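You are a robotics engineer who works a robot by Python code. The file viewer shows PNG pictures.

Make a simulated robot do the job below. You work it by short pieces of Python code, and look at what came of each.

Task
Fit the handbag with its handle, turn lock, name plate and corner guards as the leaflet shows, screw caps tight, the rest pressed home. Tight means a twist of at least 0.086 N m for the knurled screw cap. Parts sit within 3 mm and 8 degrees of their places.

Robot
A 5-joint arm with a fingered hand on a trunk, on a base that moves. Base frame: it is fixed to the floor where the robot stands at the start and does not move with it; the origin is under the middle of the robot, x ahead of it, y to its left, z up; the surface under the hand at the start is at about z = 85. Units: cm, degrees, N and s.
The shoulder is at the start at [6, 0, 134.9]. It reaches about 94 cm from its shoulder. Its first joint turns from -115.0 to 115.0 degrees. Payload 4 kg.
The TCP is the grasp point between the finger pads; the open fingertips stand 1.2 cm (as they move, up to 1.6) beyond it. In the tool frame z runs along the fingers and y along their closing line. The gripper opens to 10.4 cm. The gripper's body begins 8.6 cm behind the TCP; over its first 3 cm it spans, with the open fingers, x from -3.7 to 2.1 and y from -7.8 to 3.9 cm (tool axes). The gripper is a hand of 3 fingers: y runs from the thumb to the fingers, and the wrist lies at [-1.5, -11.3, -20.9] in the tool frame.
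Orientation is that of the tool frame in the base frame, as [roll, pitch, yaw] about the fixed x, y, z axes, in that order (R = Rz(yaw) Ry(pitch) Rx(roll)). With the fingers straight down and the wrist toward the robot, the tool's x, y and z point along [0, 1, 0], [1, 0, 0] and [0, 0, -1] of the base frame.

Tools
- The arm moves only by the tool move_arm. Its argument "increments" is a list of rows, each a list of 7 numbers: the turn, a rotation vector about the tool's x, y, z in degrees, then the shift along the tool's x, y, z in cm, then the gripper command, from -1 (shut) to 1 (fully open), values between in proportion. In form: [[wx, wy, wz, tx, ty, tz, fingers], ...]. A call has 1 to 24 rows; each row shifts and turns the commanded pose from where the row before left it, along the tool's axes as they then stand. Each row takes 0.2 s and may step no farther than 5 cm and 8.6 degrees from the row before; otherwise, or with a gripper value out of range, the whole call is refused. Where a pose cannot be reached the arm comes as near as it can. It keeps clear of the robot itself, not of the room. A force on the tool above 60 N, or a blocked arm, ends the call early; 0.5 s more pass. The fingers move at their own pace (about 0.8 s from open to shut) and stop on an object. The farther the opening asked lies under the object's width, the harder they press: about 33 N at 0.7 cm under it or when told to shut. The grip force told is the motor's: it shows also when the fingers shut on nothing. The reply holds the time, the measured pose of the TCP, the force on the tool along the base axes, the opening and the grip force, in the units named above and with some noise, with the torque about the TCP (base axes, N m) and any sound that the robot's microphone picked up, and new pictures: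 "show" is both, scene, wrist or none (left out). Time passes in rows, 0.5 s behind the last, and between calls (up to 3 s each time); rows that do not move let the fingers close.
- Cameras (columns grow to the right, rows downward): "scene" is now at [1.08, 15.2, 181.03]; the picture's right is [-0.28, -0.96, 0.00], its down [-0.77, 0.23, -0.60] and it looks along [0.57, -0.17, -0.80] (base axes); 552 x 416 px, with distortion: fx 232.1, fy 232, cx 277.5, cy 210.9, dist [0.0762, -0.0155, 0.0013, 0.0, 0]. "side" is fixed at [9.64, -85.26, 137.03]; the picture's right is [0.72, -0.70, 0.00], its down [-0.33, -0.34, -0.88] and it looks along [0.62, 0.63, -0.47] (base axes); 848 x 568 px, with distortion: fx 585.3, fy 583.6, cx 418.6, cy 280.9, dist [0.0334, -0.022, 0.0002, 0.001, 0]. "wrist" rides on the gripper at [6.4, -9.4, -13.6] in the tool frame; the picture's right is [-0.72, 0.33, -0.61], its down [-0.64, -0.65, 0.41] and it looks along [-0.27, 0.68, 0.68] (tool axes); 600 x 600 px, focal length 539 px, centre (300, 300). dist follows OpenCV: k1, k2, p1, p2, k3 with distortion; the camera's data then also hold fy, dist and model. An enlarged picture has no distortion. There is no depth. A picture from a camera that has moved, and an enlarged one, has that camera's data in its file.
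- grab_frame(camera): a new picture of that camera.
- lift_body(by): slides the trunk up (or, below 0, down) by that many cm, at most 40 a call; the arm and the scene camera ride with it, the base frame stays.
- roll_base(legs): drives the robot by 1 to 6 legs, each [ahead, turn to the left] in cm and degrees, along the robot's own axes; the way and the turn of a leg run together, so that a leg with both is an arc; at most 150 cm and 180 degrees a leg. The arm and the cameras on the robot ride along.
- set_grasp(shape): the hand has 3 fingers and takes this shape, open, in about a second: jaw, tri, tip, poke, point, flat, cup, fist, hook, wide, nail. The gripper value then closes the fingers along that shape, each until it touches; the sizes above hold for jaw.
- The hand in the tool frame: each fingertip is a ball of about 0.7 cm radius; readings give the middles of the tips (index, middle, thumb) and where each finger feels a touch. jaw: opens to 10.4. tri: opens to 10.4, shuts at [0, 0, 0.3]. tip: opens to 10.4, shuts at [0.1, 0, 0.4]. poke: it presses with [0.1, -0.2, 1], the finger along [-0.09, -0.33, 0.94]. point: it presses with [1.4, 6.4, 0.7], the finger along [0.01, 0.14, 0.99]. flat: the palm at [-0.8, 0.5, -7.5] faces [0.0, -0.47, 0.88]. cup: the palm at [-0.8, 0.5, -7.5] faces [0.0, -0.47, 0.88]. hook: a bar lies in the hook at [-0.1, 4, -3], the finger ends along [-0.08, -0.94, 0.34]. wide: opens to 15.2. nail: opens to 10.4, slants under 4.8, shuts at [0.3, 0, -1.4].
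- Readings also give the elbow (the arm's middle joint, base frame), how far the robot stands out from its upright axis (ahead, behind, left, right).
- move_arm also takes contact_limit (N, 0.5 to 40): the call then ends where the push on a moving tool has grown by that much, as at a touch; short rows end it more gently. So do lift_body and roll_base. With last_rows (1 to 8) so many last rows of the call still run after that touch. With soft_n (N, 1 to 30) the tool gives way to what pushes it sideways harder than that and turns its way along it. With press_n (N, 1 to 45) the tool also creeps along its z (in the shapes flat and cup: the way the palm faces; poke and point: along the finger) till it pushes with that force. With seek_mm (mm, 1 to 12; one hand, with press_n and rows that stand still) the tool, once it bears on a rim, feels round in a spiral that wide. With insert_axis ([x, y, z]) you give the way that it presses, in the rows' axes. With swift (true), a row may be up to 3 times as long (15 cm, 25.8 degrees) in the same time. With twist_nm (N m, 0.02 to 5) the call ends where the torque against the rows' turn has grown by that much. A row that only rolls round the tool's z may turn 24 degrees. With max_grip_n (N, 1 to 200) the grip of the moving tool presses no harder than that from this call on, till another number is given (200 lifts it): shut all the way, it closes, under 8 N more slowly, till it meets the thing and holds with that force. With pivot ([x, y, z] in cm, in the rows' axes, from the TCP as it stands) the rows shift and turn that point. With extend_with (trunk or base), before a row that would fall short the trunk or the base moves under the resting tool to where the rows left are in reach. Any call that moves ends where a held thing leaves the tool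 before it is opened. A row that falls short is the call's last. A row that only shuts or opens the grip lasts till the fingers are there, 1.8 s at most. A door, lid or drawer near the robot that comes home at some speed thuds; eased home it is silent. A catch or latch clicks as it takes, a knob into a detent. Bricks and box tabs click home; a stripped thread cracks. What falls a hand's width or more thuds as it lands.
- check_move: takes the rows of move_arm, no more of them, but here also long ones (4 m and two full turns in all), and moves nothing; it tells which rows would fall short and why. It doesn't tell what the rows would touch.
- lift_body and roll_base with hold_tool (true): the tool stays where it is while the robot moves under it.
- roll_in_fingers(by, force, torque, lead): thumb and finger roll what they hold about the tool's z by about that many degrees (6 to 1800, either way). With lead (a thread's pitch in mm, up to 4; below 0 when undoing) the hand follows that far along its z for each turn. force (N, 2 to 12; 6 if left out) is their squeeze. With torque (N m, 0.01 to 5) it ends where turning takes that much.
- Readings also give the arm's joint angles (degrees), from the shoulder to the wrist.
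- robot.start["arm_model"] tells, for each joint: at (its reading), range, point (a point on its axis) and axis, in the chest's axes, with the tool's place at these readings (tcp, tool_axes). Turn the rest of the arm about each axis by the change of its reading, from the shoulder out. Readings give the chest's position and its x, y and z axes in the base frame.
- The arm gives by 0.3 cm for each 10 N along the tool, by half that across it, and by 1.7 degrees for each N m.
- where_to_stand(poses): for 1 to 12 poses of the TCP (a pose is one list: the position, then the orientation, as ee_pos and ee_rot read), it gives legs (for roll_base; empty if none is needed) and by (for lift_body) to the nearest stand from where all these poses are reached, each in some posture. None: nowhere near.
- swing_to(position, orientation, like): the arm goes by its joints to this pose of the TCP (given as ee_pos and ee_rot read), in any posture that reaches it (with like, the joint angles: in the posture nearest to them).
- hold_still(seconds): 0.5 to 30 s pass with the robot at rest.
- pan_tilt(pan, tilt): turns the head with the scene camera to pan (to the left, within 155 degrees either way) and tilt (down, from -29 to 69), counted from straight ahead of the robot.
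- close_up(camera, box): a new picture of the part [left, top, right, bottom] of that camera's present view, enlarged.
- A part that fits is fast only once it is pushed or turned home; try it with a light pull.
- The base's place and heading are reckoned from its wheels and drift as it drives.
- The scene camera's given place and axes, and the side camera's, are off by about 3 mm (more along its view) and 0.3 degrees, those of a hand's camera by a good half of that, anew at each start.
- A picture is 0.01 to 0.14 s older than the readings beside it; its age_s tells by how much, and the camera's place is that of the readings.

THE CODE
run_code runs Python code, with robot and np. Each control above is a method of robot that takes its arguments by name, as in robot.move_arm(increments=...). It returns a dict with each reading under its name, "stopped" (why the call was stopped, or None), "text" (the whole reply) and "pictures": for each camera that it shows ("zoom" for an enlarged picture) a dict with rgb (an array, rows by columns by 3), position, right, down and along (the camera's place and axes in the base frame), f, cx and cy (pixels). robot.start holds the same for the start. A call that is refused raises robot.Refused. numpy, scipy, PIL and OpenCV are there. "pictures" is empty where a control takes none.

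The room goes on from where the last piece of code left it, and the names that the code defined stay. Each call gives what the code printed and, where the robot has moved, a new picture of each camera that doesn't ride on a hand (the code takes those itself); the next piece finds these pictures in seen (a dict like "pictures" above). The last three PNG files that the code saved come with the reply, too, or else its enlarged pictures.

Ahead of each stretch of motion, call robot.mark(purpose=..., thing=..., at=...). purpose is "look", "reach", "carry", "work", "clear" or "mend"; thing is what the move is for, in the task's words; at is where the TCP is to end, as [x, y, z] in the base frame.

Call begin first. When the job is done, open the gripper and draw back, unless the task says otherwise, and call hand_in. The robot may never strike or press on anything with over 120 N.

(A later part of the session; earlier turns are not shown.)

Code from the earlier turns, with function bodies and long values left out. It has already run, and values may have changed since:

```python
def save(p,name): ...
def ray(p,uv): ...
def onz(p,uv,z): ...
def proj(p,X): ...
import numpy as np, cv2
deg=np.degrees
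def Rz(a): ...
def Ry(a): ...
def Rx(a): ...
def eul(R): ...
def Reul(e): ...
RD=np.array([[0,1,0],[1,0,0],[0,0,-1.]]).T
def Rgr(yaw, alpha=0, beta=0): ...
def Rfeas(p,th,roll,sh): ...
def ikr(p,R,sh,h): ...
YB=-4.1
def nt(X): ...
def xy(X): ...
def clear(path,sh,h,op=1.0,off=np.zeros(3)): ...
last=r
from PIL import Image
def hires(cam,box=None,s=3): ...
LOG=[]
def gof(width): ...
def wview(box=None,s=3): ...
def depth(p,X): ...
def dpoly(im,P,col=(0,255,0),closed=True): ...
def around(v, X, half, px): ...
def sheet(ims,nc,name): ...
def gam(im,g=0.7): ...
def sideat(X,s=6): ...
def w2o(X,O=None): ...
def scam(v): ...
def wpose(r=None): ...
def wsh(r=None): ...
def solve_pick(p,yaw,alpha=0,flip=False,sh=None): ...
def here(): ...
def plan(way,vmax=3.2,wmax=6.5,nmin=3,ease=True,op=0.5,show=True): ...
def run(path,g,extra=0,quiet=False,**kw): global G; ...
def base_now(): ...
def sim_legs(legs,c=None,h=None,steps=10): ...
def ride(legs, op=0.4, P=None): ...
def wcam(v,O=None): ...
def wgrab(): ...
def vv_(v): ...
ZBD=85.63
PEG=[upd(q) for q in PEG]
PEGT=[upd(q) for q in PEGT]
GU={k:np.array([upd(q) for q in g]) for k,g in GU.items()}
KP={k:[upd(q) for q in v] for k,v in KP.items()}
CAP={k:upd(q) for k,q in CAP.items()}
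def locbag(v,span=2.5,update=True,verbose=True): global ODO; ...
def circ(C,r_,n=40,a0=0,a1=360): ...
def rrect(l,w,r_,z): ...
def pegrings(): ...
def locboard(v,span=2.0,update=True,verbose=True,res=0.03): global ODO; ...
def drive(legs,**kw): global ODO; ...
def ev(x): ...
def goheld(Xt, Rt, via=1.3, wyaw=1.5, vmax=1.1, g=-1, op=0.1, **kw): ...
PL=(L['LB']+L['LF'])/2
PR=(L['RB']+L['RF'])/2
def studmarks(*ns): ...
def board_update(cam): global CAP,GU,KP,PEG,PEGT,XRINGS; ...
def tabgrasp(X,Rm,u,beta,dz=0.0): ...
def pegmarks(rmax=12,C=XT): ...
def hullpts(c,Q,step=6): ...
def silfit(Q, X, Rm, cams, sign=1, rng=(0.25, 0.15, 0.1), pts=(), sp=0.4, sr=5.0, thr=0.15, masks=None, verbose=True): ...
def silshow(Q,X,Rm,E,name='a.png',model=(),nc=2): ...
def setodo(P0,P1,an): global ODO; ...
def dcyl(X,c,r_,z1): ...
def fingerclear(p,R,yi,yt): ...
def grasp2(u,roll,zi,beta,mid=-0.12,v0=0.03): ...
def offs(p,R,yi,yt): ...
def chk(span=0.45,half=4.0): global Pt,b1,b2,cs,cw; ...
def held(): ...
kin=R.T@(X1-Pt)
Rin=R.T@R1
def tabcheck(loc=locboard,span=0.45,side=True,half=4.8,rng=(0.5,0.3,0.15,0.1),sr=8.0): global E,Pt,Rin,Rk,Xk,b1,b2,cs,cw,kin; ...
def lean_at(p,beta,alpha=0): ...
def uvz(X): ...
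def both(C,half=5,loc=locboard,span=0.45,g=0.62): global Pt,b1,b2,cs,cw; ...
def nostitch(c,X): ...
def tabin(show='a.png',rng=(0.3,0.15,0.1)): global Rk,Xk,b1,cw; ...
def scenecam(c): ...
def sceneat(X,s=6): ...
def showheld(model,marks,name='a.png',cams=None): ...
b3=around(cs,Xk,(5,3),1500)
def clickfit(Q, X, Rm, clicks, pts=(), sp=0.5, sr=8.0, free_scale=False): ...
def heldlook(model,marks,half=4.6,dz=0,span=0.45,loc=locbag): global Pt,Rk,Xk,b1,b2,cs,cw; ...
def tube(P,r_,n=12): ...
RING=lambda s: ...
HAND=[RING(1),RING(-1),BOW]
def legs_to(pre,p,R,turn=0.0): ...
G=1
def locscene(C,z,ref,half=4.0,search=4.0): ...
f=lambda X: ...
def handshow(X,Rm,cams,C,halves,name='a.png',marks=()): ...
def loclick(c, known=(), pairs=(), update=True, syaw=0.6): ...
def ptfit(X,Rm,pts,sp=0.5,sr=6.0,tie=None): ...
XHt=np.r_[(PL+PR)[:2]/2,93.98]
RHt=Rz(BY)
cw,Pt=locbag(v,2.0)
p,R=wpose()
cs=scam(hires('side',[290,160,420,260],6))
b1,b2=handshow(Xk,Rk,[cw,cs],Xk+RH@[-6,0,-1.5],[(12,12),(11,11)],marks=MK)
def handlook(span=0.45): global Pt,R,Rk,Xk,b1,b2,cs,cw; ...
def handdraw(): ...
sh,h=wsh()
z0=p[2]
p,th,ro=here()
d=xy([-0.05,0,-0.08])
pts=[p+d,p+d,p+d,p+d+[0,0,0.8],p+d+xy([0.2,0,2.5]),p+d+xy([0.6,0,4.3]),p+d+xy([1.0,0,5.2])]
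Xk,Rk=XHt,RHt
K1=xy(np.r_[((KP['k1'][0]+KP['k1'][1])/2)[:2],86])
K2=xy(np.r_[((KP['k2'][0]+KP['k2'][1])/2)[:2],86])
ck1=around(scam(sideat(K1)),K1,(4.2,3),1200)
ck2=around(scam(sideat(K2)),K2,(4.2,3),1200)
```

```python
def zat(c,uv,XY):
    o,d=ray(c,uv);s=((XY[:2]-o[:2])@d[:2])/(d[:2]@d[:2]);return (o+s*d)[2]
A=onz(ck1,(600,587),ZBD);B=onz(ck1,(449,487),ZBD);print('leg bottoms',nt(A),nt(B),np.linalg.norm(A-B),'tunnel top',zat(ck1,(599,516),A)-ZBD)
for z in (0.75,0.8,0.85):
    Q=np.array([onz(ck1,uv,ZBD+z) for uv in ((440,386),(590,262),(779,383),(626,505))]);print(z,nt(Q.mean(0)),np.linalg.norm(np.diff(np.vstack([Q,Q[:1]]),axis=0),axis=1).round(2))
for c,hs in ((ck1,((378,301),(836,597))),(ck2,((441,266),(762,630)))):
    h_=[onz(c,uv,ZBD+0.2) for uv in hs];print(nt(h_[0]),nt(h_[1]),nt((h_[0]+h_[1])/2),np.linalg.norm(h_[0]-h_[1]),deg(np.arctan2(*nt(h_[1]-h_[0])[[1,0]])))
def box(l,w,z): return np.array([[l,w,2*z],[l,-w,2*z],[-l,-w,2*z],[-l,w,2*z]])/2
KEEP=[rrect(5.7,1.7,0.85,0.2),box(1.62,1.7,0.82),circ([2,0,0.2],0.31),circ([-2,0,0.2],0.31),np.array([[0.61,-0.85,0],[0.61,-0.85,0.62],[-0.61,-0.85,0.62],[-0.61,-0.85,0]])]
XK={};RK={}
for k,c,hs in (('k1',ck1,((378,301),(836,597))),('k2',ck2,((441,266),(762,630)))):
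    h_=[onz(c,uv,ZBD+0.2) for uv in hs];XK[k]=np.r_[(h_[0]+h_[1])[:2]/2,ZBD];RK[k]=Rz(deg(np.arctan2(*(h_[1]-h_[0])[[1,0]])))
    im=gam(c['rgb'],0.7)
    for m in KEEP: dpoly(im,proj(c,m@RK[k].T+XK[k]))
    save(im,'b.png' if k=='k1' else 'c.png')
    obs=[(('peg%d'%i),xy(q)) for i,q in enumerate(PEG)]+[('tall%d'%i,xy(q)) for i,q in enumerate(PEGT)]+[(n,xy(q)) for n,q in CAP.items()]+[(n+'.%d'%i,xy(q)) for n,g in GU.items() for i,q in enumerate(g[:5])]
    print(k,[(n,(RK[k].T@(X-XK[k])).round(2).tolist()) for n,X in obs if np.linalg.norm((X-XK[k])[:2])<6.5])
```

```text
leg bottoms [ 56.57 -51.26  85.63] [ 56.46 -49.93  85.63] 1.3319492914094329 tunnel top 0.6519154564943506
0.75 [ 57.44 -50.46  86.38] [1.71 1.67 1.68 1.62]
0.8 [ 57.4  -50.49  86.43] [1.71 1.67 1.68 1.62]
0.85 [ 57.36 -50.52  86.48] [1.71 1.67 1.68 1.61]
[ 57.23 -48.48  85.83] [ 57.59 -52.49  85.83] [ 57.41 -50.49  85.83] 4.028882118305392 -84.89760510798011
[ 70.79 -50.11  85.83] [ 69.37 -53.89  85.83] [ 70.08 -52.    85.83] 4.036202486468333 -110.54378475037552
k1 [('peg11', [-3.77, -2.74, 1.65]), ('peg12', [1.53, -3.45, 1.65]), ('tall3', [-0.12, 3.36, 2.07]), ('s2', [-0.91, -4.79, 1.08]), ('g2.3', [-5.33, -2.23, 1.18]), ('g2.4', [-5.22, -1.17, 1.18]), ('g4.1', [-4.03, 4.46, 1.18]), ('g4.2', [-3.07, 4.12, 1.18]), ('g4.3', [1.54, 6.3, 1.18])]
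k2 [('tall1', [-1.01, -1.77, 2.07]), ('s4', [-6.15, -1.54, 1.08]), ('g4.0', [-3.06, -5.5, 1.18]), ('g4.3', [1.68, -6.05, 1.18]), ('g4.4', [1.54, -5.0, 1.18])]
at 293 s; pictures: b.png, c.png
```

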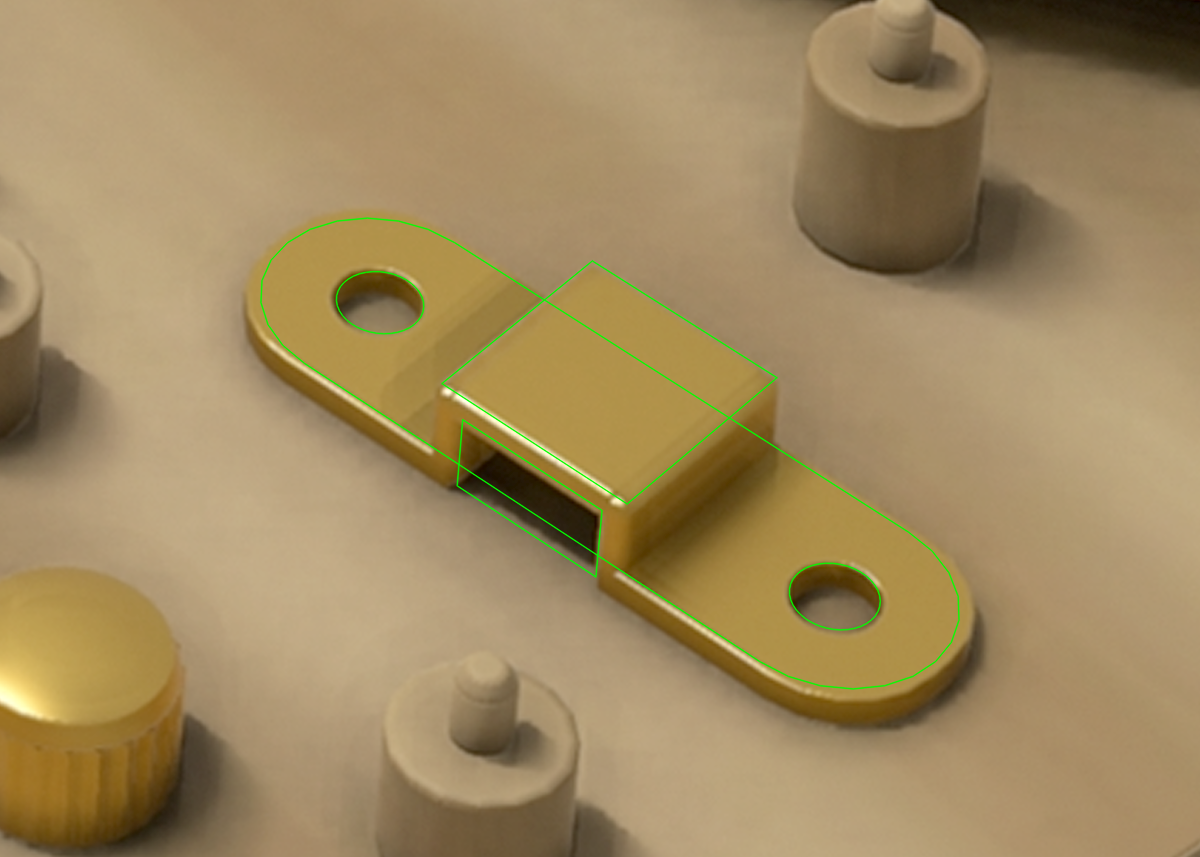

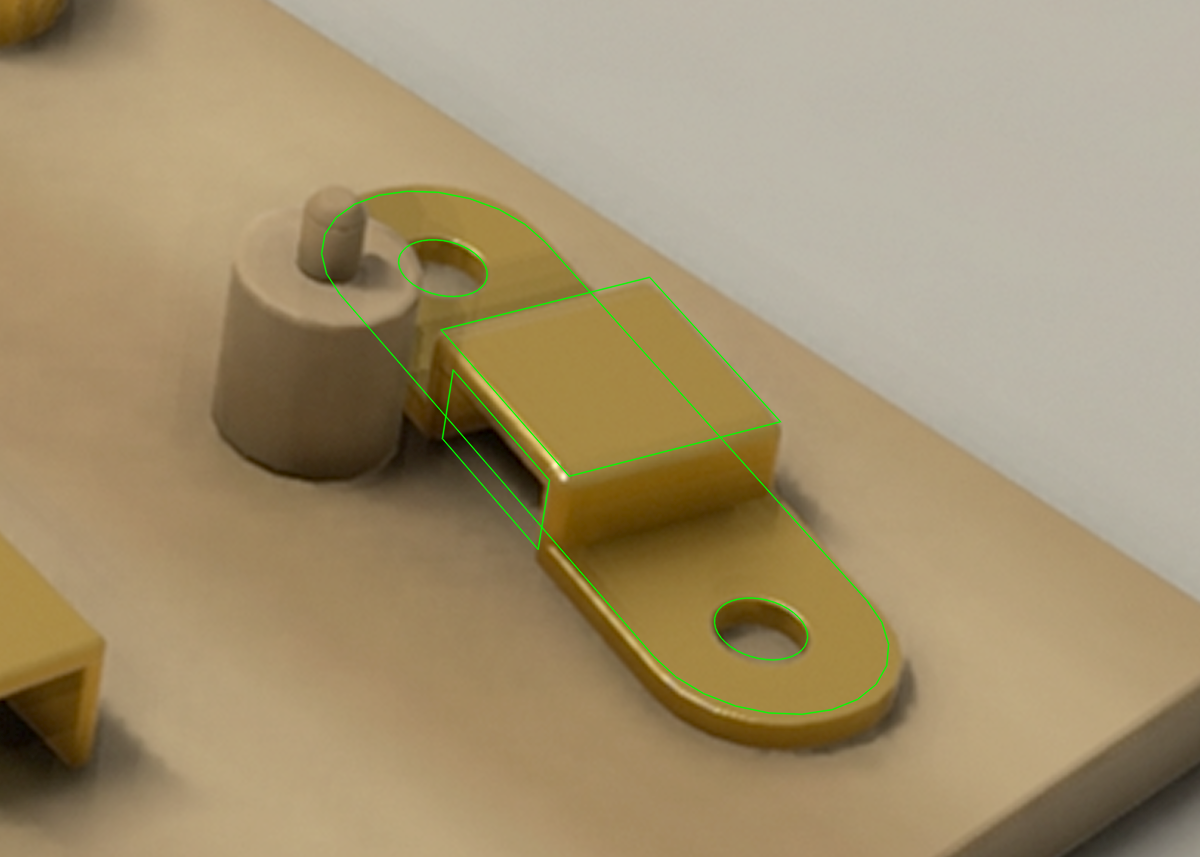

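```python
KEEP=[rrect(5.95,1.78,0.89,0.19),box(1.64,1.76,0.79),circ([2,0,0.2],0.31),circ([-2,0,0.2],0.31)]
r_=[r for r in LOG if r['time_s']==253.5][0];Rn=Rz(-0.43)@np.eye(3)
Rq=Rz(YB)@Reul([-178.3,-13.5,-0.6+0]);Rq=Rz(YB+(-90.3+0))@RD@Rx(1.7)@Ry(13.5);Pq=xy([75.11,-2.17,97.65]);print(nt(Rq.T).round(2))
for nm,uv,x in (('thumb kn',(225,78),-0.8),('mid dist',(392,22),-1.9),('mid prox',(625,300),-2.4),('idx dist',(905,415),-0.5),('idx prox',(975,185),-0.2)):
    o,d=ray(b3,uv);s=(x-(o-Pq)@Rq[:,0])/(d@Rq[:,0]);print(nm,(Rq.T@(o+s*d-Pq)).round(2))
K1p=XK['k1']+RK['k1']@[3.7,0,0];yk=eul(RK['k1'])[2]+90
RG=Rgr(yk,0,1.5);pG=K1p+[0,0,-0.35]
legs=legs_to([[30,3.0]],pG,RG,-2.0);ride(legs,0.2);print(nt(K1p))
print('stool',np.linalg.norm(sim_legs(legs)[-1][0]-[-12,-87])-28.6)
```

```text
[[ 0.97 -0.01  0.23]
 [-0.01 -1.   -0.03]
 [ 0.23  0.03 -0.97]]
thumb kn [-0.8  -4.16 -1.96]
mid dist [-1.9   0.21 -4.43]
mid prox [-2.4   3.16 -3.64]
idx dist [-0.5   3.04 -1.75]
idx prox [-0.2   4.02 -3.67]
legs [[30.0, 3.0], [30.1, -2.0]] end base [ -2.76 -52.81] -89.7 tcp [ 65.86 -54.17 100.24] clear {'fore': 7.5, 'upper': 32.8, 'hand': 6.5, 'cam': 4.2, 'tip': 16.8, 'fing': 12.3}
[ 57.74 -54.17  85.63]
stool 6.814854325018132
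at 293 s; pictures: none, as the robot has not moved
```

```python
import glob
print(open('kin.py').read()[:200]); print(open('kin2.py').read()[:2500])
cs=scam(hires('side',[235,280,625,568],4)); save(gam(cs['rgb'],0.75),'a.png')
print(cs['rgb'].shape)
print(XK,RK)
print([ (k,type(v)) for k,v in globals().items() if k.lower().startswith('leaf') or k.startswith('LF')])
print(glob.glob('*.png'))
```

```text
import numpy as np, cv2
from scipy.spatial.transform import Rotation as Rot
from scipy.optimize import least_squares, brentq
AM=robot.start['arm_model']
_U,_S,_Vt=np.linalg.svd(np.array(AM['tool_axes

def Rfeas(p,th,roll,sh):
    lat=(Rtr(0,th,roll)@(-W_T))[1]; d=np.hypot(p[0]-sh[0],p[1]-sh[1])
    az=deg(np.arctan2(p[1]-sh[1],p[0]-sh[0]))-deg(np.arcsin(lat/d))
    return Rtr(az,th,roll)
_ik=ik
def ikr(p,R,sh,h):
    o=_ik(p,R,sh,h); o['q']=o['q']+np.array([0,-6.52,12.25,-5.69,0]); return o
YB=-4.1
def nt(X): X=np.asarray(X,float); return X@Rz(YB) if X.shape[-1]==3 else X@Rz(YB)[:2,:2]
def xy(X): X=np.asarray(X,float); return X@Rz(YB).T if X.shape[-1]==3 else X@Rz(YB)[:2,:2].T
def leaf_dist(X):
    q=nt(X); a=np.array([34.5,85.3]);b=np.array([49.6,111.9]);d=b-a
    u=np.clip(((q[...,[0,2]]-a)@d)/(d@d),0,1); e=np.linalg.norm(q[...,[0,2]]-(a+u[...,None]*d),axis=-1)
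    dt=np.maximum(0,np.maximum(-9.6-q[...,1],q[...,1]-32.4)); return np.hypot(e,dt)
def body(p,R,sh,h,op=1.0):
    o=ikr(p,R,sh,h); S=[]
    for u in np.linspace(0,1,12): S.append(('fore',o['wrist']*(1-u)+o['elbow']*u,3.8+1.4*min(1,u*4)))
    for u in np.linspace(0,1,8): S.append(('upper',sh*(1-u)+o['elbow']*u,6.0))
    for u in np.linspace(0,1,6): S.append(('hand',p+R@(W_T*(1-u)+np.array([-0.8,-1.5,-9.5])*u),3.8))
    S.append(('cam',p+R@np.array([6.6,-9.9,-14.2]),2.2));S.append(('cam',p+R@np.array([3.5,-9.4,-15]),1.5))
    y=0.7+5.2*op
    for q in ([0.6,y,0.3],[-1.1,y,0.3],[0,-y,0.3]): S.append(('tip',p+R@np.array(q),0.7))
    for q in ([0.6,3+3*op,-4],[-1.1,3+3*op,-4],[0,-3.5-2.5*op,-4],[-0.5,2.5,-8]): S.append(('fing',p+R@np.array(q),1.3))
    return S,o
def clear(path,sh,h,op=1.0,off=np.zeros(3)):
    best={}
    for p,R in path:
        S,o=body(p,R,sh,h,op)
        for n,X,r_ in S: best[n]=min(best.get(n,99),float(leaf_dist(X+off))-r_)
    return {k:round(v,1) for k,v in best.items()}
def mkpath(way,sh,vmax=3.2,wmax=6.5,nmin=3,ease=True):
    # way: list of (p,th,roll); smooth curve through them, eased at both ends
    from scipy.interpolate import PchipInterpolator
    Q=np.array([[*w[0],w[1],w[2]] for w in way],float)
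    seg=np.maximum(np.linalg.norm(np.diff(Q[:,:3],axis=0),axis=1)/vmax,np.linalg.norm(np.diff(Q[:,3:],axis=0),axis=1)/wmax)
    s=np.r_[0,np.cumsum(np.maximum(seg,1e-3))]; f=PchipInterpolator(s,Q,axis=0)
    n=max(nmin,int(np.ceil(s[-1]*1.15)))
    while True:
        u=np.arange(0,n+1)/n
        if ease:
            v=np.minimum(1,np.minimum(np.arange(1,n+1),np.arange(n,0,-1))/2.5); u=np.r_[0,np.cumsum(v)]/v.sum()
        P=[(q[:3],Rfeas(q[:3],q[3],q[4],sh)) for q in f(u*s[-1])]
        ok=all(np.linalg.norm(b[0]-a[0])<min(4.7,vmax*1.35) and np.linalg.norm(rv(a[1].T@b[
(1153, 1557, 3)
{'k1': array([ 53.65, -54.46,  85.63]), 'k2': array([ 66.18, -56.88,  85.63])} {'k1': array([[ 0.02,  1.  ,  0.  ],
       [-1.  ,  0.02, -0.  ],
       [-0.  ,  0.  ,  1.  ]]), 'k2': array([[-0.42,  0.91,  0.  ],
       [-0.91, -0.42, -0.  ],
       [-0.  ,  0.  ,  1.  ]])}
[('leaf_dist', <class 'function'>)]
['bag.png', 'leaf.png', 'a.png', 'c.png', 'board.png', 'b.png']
at 293 s; pictures: a.png
```

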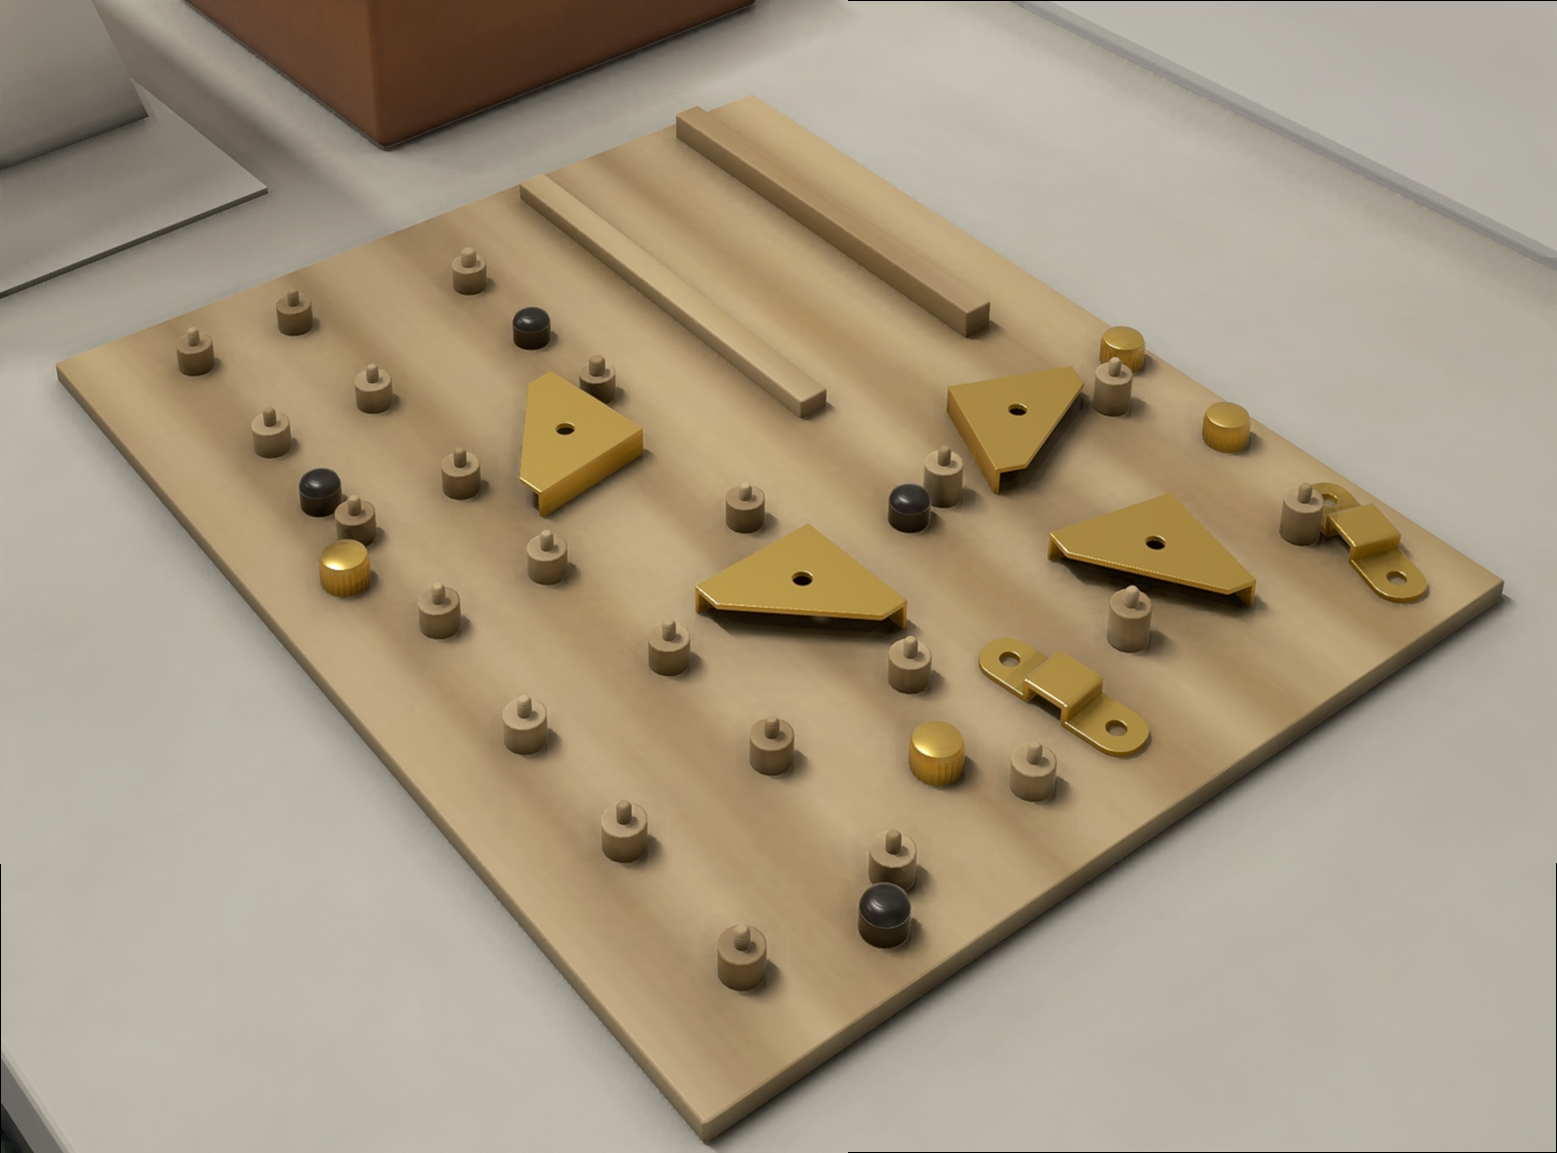

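View /workspace/leaf.png

```text
The path /workspace/leaf.png does not exist. Please provide a valid path.
```

```python
import os;print(os.getcwd())
im=np.array(Image.open('leaf.png'));print(im.shape);save(im,'b.png')
v=hires('side',None,2);save(gam(v['rgb'],0.8),'c.png')
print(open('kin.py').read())
```

```text
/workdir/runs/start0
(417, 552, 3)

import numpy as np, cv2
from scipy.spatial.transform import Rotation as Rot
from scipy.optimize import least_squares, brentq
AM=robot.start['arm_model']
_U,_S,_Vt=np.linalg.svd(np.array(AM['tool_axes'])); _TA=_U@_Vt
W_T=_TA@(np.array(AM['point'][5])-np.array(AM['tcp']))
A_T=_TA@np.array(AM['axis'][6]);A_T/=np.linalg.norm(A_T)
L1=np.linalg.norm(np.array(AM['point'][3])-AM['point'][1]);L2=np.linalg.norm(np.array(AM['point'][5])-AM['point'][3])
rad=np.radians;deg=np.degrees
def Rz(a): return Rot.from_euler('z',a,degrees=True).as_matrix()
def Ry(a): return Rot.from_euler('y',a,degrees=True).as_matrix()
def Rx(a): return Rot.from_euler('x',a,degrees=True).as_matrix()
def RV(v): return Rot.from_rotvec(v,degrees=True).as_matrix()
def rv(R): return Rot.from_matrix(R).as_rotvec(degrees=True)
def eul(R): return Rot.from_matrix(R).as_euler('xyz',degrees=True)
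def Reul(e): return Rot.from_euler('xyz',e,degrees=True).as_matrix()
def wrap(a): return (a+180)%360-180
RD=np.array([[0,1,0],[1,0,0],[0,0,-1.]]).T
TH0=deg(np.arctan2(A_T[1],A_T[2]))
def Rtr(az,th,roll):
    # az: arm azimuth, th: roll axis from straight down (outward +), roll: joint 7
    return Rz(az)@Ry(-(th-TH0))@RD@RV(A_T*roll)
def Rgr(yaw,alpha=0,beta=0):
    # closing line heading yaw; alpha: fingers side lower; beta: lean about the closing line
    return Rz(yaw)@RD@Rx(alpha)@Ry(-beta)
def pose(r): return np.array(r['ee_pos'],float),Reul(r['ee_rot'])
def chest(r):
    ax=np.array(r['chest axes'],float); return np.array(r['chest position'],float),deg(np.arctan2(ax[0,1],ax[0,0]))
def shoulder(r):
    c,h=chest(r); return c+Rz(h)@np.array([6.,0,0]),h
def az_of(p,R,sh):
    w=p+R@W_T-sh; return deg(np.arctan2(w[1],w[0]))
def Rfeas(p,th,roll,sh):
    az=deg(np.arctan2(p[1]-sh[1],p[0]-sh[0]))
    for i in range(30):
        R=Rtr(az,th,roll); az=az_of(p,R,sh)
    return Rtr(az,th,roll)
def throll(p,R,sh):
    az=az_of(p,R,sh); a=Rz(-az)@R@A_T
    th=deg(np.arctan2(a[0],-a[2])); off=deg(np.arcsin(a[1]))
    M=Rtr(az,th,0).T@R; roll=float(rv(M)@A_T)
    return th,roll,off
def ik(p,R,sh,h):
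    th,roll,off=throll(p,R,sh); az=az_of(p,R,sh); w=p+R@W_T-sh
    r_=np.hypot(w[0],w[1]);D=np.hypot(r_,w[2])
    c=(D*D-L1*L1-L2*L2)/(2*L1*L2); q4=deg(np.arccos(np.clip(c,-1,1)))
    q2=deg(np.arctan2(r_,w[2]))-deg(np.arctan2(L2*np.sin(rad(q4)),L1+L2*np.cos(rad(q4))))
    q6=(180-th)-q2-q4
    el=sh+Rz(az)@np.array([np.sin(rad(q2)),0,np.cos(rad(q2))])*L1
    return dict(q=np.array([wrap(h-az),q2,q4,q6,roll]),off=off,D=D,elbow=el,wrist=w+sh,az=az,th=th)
at 293 s; pictures: b.png, c.png
```

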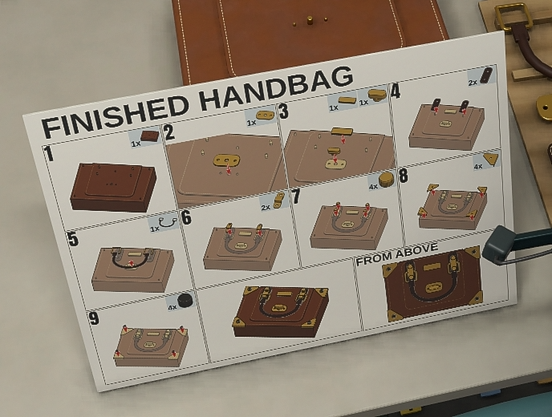

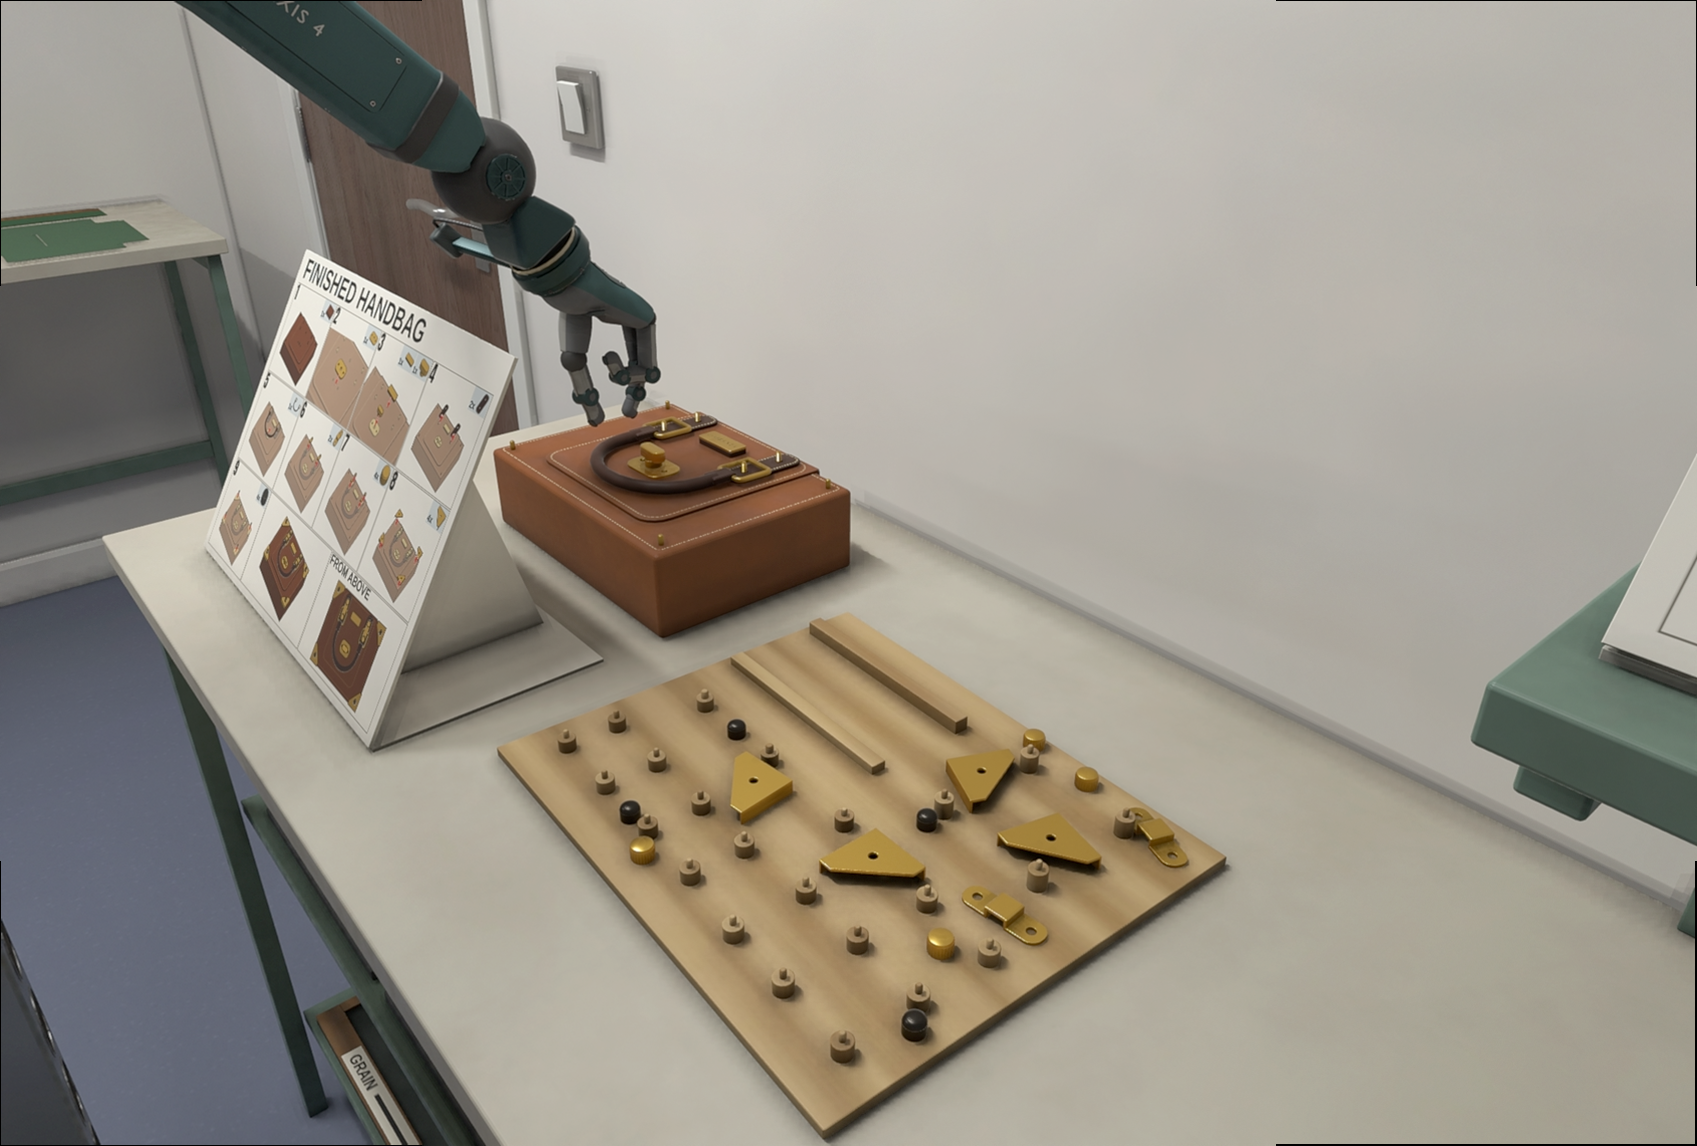

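```python
print(last['stands out'],base_now(),wsh())
legs=[[30,3],[30.1,-2]]
q,Rq,sh,hq=ride(legs,0.2)
X1=XK['k1'];R1=RK['k1']
ps=X1+R1@np.array([-1.8,0,0]);ps[2]=87.3
R,th,ro,b=solve_pick(ps,YB+5.1,0,sh=sh);print(th,ro,b,ikr(ps,R,sh,hq))
print(KEEP[0][:3],len(KEEP))
def keepmap(X,Rm):
    for i,q in enumerate(list(PEG)+list(PEGT)):
        k=Rm.T@(xy(q)-X)
        if np.hypot(*k[:2])<8: print('peg',i,np.round(q,2),k.round(2))
    for n,q in CAP.items():
        k=Rm.T@(xy(q)-X)
        if np.hypot(*k[:2])<8: print(n,k.round(2))
keepmap(X1,R1)
print(last['fingertips'])
g=wgrab();save(gam(g['rgb']),'a.png')
```

```text
[28.6, 28.6, 73.5, 32.6] (array([-3.81,  7.3 ]), np.float64(-90.74816720471443)) (array([ -3.79,   1.57, 125.9 ]), np.float64(-94.84816720471443))
legs [[30.0, 3.0], [30.1, -2.0]] end base [ -2.76 -52.79] -89.7 tcp [ 65.86 -54.15 100.24] clear {'fore': 7.5, 'upper': 32.8, 'hand': 6.5, 'cam': 4.2, 'tip': 16.8, 'fing': 12.3}
37.05269036323001 3.5466873697968193 -2.135826746294709 {'q': array([-97.68,  60.87,  94.83, -12.72,   3.55]), 'off': np.float64(3.980433778278989e-13), 'D': np.float64(52.458383632148596), 'elbow': array([ 24.52, -56.33, 139.03]), 'wrist': array([ 42.32, -55.14, 108.15]), 'az': np.float64(3.8321284994230336), 'th': np.float64(37.05269036323001)}
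[[2.98 0.   0.19]
 [2.94 0.23 0.19]
 [2.86 0.44 0.19]] 4
peg 11 [ 54.34 -46.98  87.28] [-3.77 -2.74  1.65]
peg 12 [ 54.11 -52.32  87.28] [ 1.53 -3.45  1.65]
peg 17 [ 60.75 -50.07  87.7 ] [-0.12  3.36  2.07]
s2 [-0.91 -4.79  1.08]
[[0.03, 1.71, 0.41], [-0.81, -0.38, -4.77], [0.02, -1.77, 0.27]]
at 293 s; pictures: a.png
```

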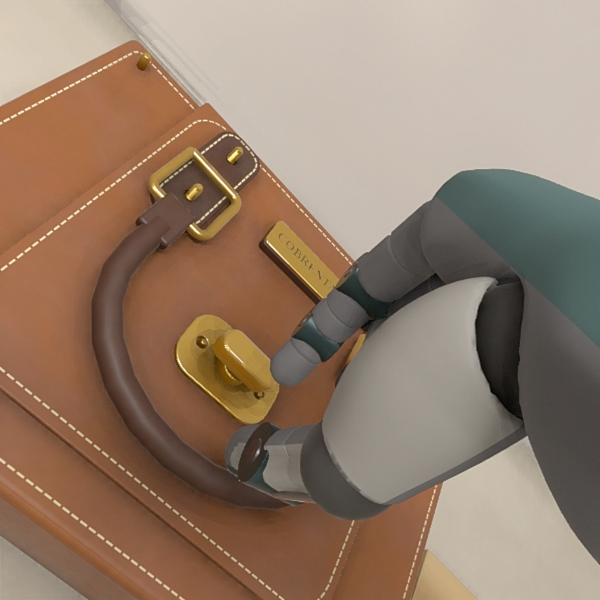

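```python
robot.mark(purpose='reach',thing='first keeper',at=[round(float(x),1) for x in w2o(ps)])
r=drive(legs)
v=wview();c=wcam(v)
im=gam(c['rgb'],0.7)
for X,r_ in pegrings():
    if depth(c,X)>5: dpoly(im,proj(c,circ(X,r_)))
save(cv2.resize(im,(900,900),interpolation=cv2.INTER_AREA),'a.png')
```

```text
t 296.4 pos [69.69, -52.07, 100.1] rot [-176.3, 1.3, 97.0] F [-0.4, 0.4, 0.4] M [-0.02, 0.02, -0.01] w 2.11 gf 0.0 stop None
  q [-92.5, 54.5, 0.0, 77.2, 0.0, 14.9, -2.3] base [0.87, -53.43, -87.7] chest [1.2, -53.4, 125.96] -87.51 tips [[0.03, 1.71, 0.41], [-0.81, -0.38, -4.77], [0.02, -1.77, 0.27]] {}
  base [ -2.98 -53.53] -89.35902412300864 tcp [ 65.57 -54.41 100.16]
at 296 s; pictures: scene, side, a.png
```

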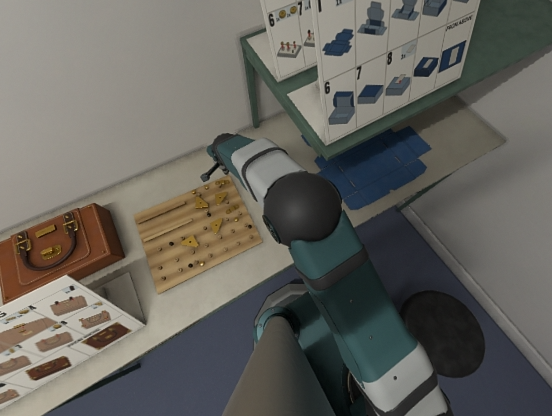

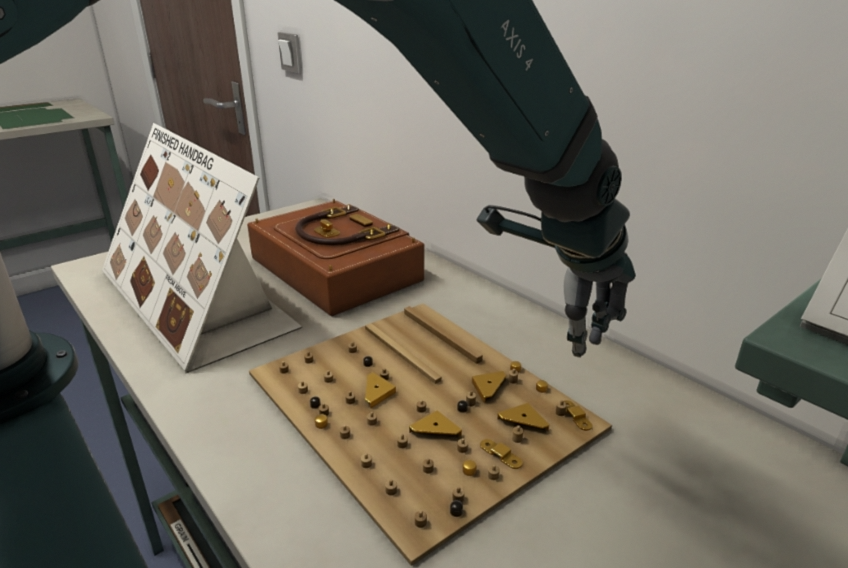

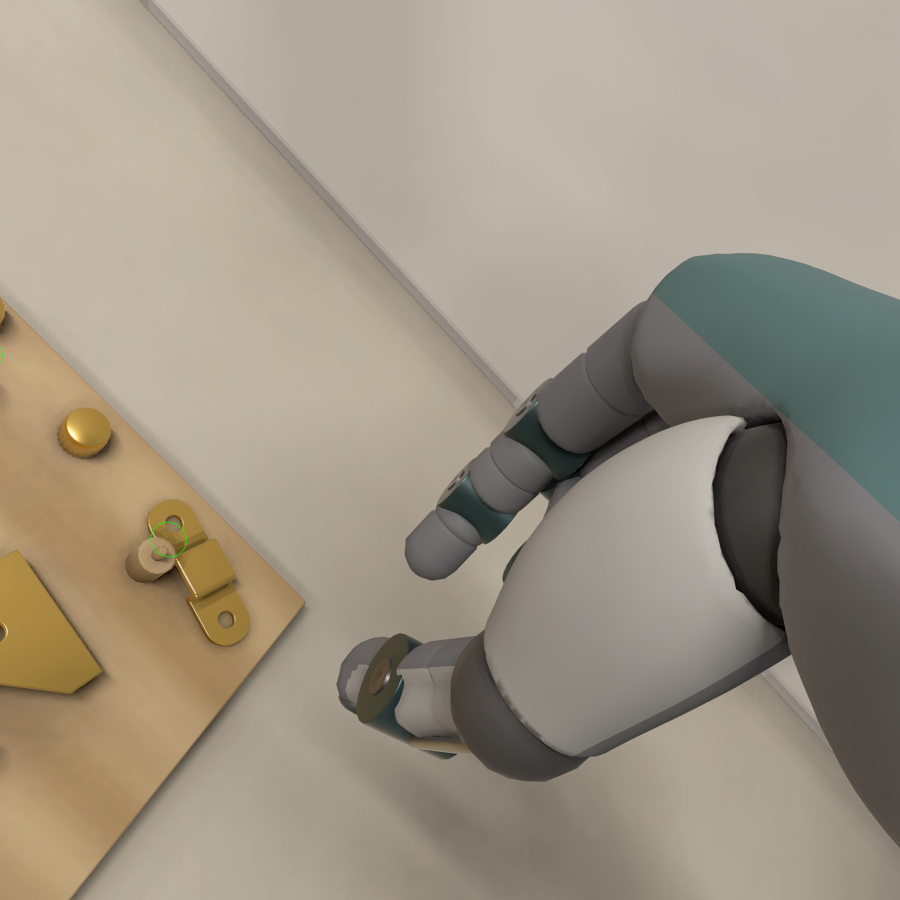

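```python
sh,h=wsh()
R,th,ro,b=solve_pick(ps,YB+5.1,0);print(th,ro,b)
path=plan([(ps+xy([0.2,0.2,3.6]),th,ro)],vmax=2.6,op=0.2)
r=run(path,np.linspace(G,-0.98,len(path)),extra=1,max_grip_n=5)
v=wview();cw,Pt=locboard(v,1.6)
print(nt(wpose()[0]),base_now())
cs=scam(sideat(X1+[0,0,2]))
Xk,Rk=X1,R1
b1=around(cw,X1+[0,0,1.5],(6,6),800);b2=around(cs,X1+[0,0,2],(6,6),800);showheld(KEEP,[circ(X,r_) for X,r_ in pegrings()])
```

```text
37.07864195242704 4.330349695721558 -2.6088735158497567
rows 7 clear {'fore': 38.7, 'upper': 52.7, 'hand': 37.7, 'cam': 31.7, 'tip': 41.4, 'fing': 39.9} qmin [-98.  54.  79. -10.  -2.  52.] qmax [-92.9  56.3  96.3  13.2   4.3  58.3]
t 298.5 pos [61.31, -46.4, 90.78] rot [-179.7, -2.6, 97.0] F [-0.5, -0.5, -0.3] M [0.02, -0.03, -0.01] w 0.0 gf 5.2 stop None
  q [-98.1, 56.5, 0.0, 96.4, 0.0, -9.7, 4.4] base [0.87, -53.41, -87.6] chest [1.22, -53.4, 125.88] -87.45 tips [[0.25, 0.38, 0.32], [-0.84, -0.47, -4.82], [-0.06, -0.71, 0.2]] {"joints allow a turn about the tool's z of": [0.0, 0.0]}
  nt [ 57.33 -48.44  90.77] err [-0.12  0.05 -0.13] rot err [ 0.    0.28 -0.01]
locboard n 5 of 6 rms 0.031 shift [0.67 0.22 0.01] rot [ 0.01 -0.01 -0.21]
[ 58.   -48.23  90.77] (array([ -2.31, -53.1 ]), np.float64(-89.50165625432213))
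at 298 s; pictures: scene, side, a.png
```

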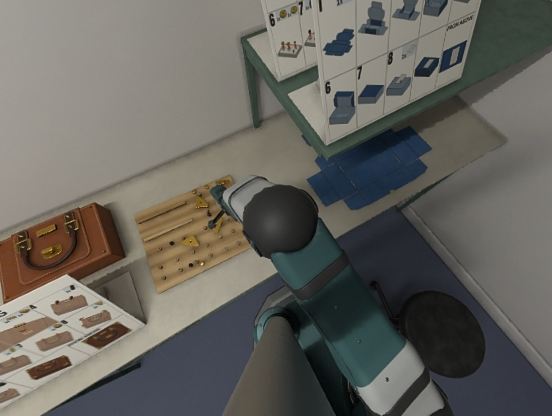

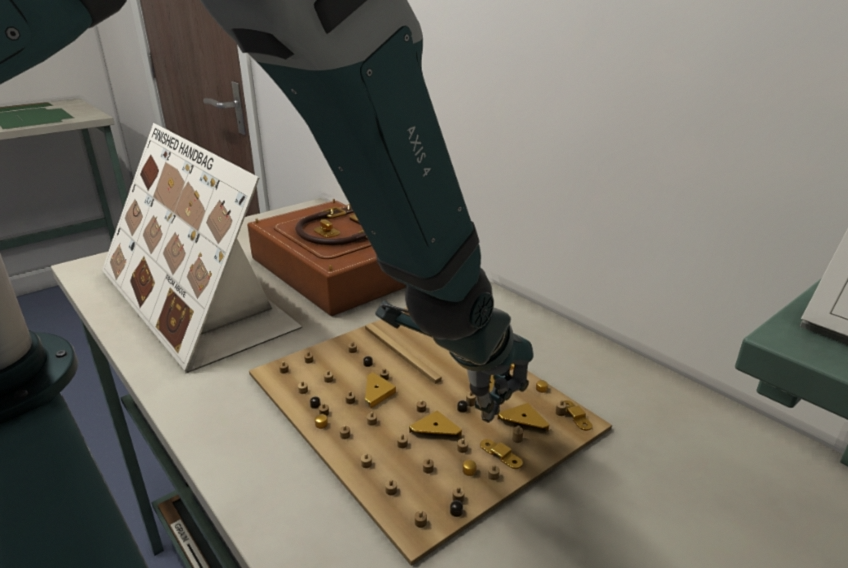

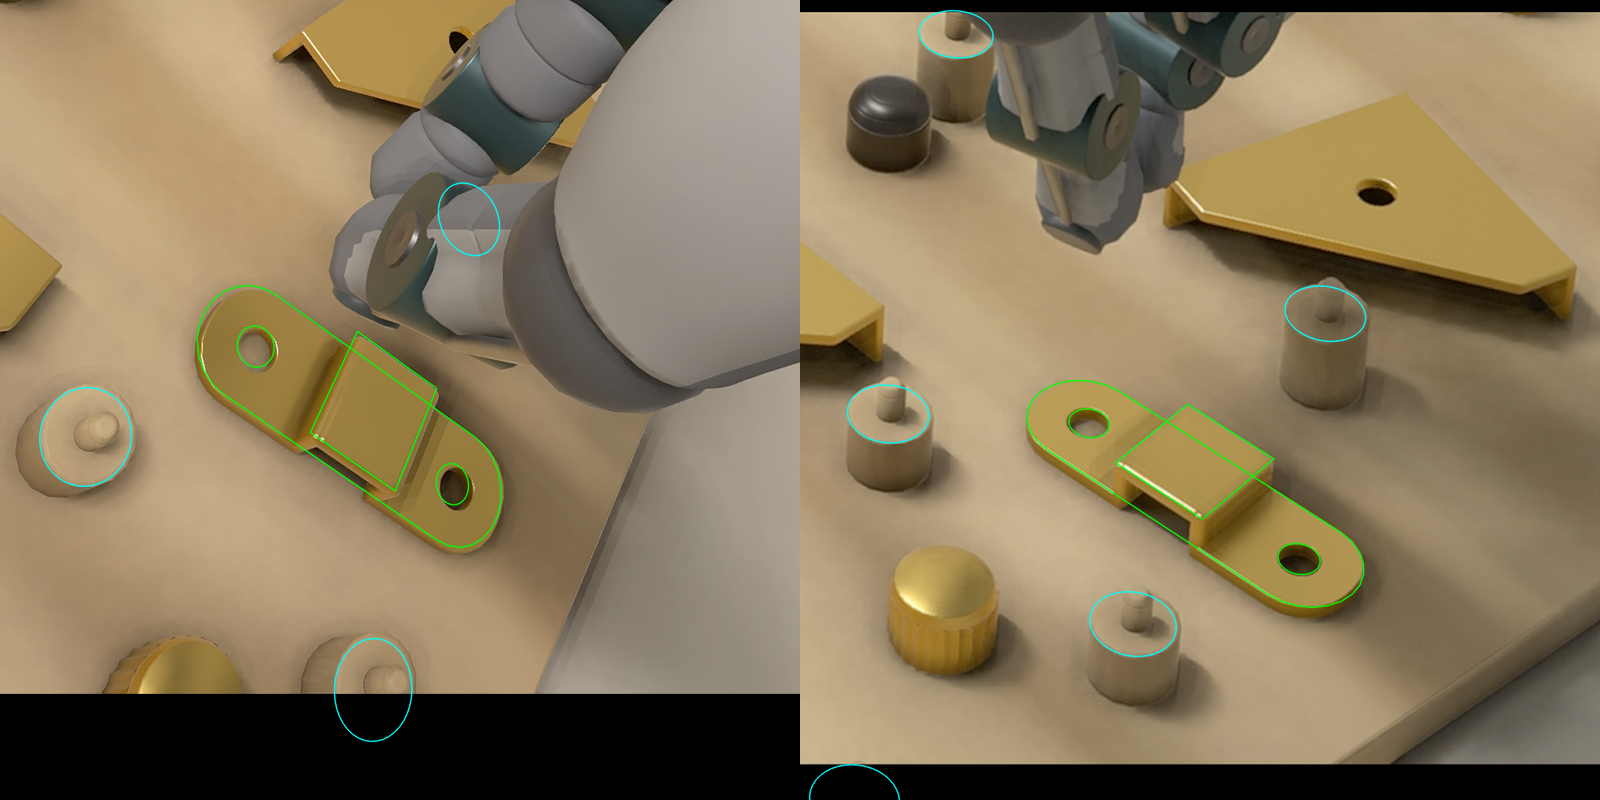

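```python
sh,h=wsh()
ps=X1+R1@np.array([-1.85,0.03,0]);ps[2]=87.36
R,th,ro,b=solve_pick(ps,YB+5.1,0);print(th,ro,b,nt(ps))
path=plan([(ps+xy([0,0.05,1.2]),th,ro),(ps,th,ro)],vmax=1.0,op=0.1)
r=run(path,-0.94,extra=1,contact_limit=2.0)
both(X1+[0,0,0.8],5);print(nt(Pt));Xk,Rk=X1,R1
R=wpose()[1];print([ (R1.T@(Pt+R@(np.array(f)+[0,0,0.2])-X1)).round(2) for f in last['fingertips']])
showheld(KEEP,[circ(X,r_) for X,r_ in pegrings()])
```

```text
37.0675820928834 4.015201976142609 -2.41857037184155 [ 57.27 -48.64  87.36]
rows 5 clear {'fore': 38.4, 'upper': 50.6, 'hand': 37.6, 'cam': 31.5, 'tip': 41.6, 'fing': 39.9} qmin [-98.  57.  96. -13.   4.  52.] qmax [-97.8  60.4  97.  -10.1   4.3  52.1]
t 300.6 pos [60.63, -46.91, 87.36] rot [179.8, -2.5, 97.1] F [0.2, 0.8, 0.2] M [-0.01, 0.01, 0.0] w 0.0 gf 0.1 stop None
  q [-97.7, 60.8, 0.0, 95.6, 0.0, -13.6, 4.0] base [0.87, -53.41, -87.6] chest [1.22, -53.41, 125.88] -87.45 tips [[0.02, 0.38, 0.43], [-0.9, -0.39, -4.77], [-0.06, -0.95, 0.28]] {"joints allow a turn about the tool's z of": [0.0, 0.0]}
  nt [ 57.37 -48.74  87.37] err [ 0.1  -0.1   0.01] rot err [ 0.03 -0.16 -0.08]
locboard n 4 of 6 rms 0.013 shift [0.06 0.03 0.03] rot [ 0.01 -0.01 -0.04]
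[ 57.43 -48.71  87.4 ]
[array([-1.81,  0.56,  1.14]), array([-0.67, -0.23,  6.29]), array([-1.73, -0.77,  1.28])]
at 306 s; pictures: scene, side, a.png
```

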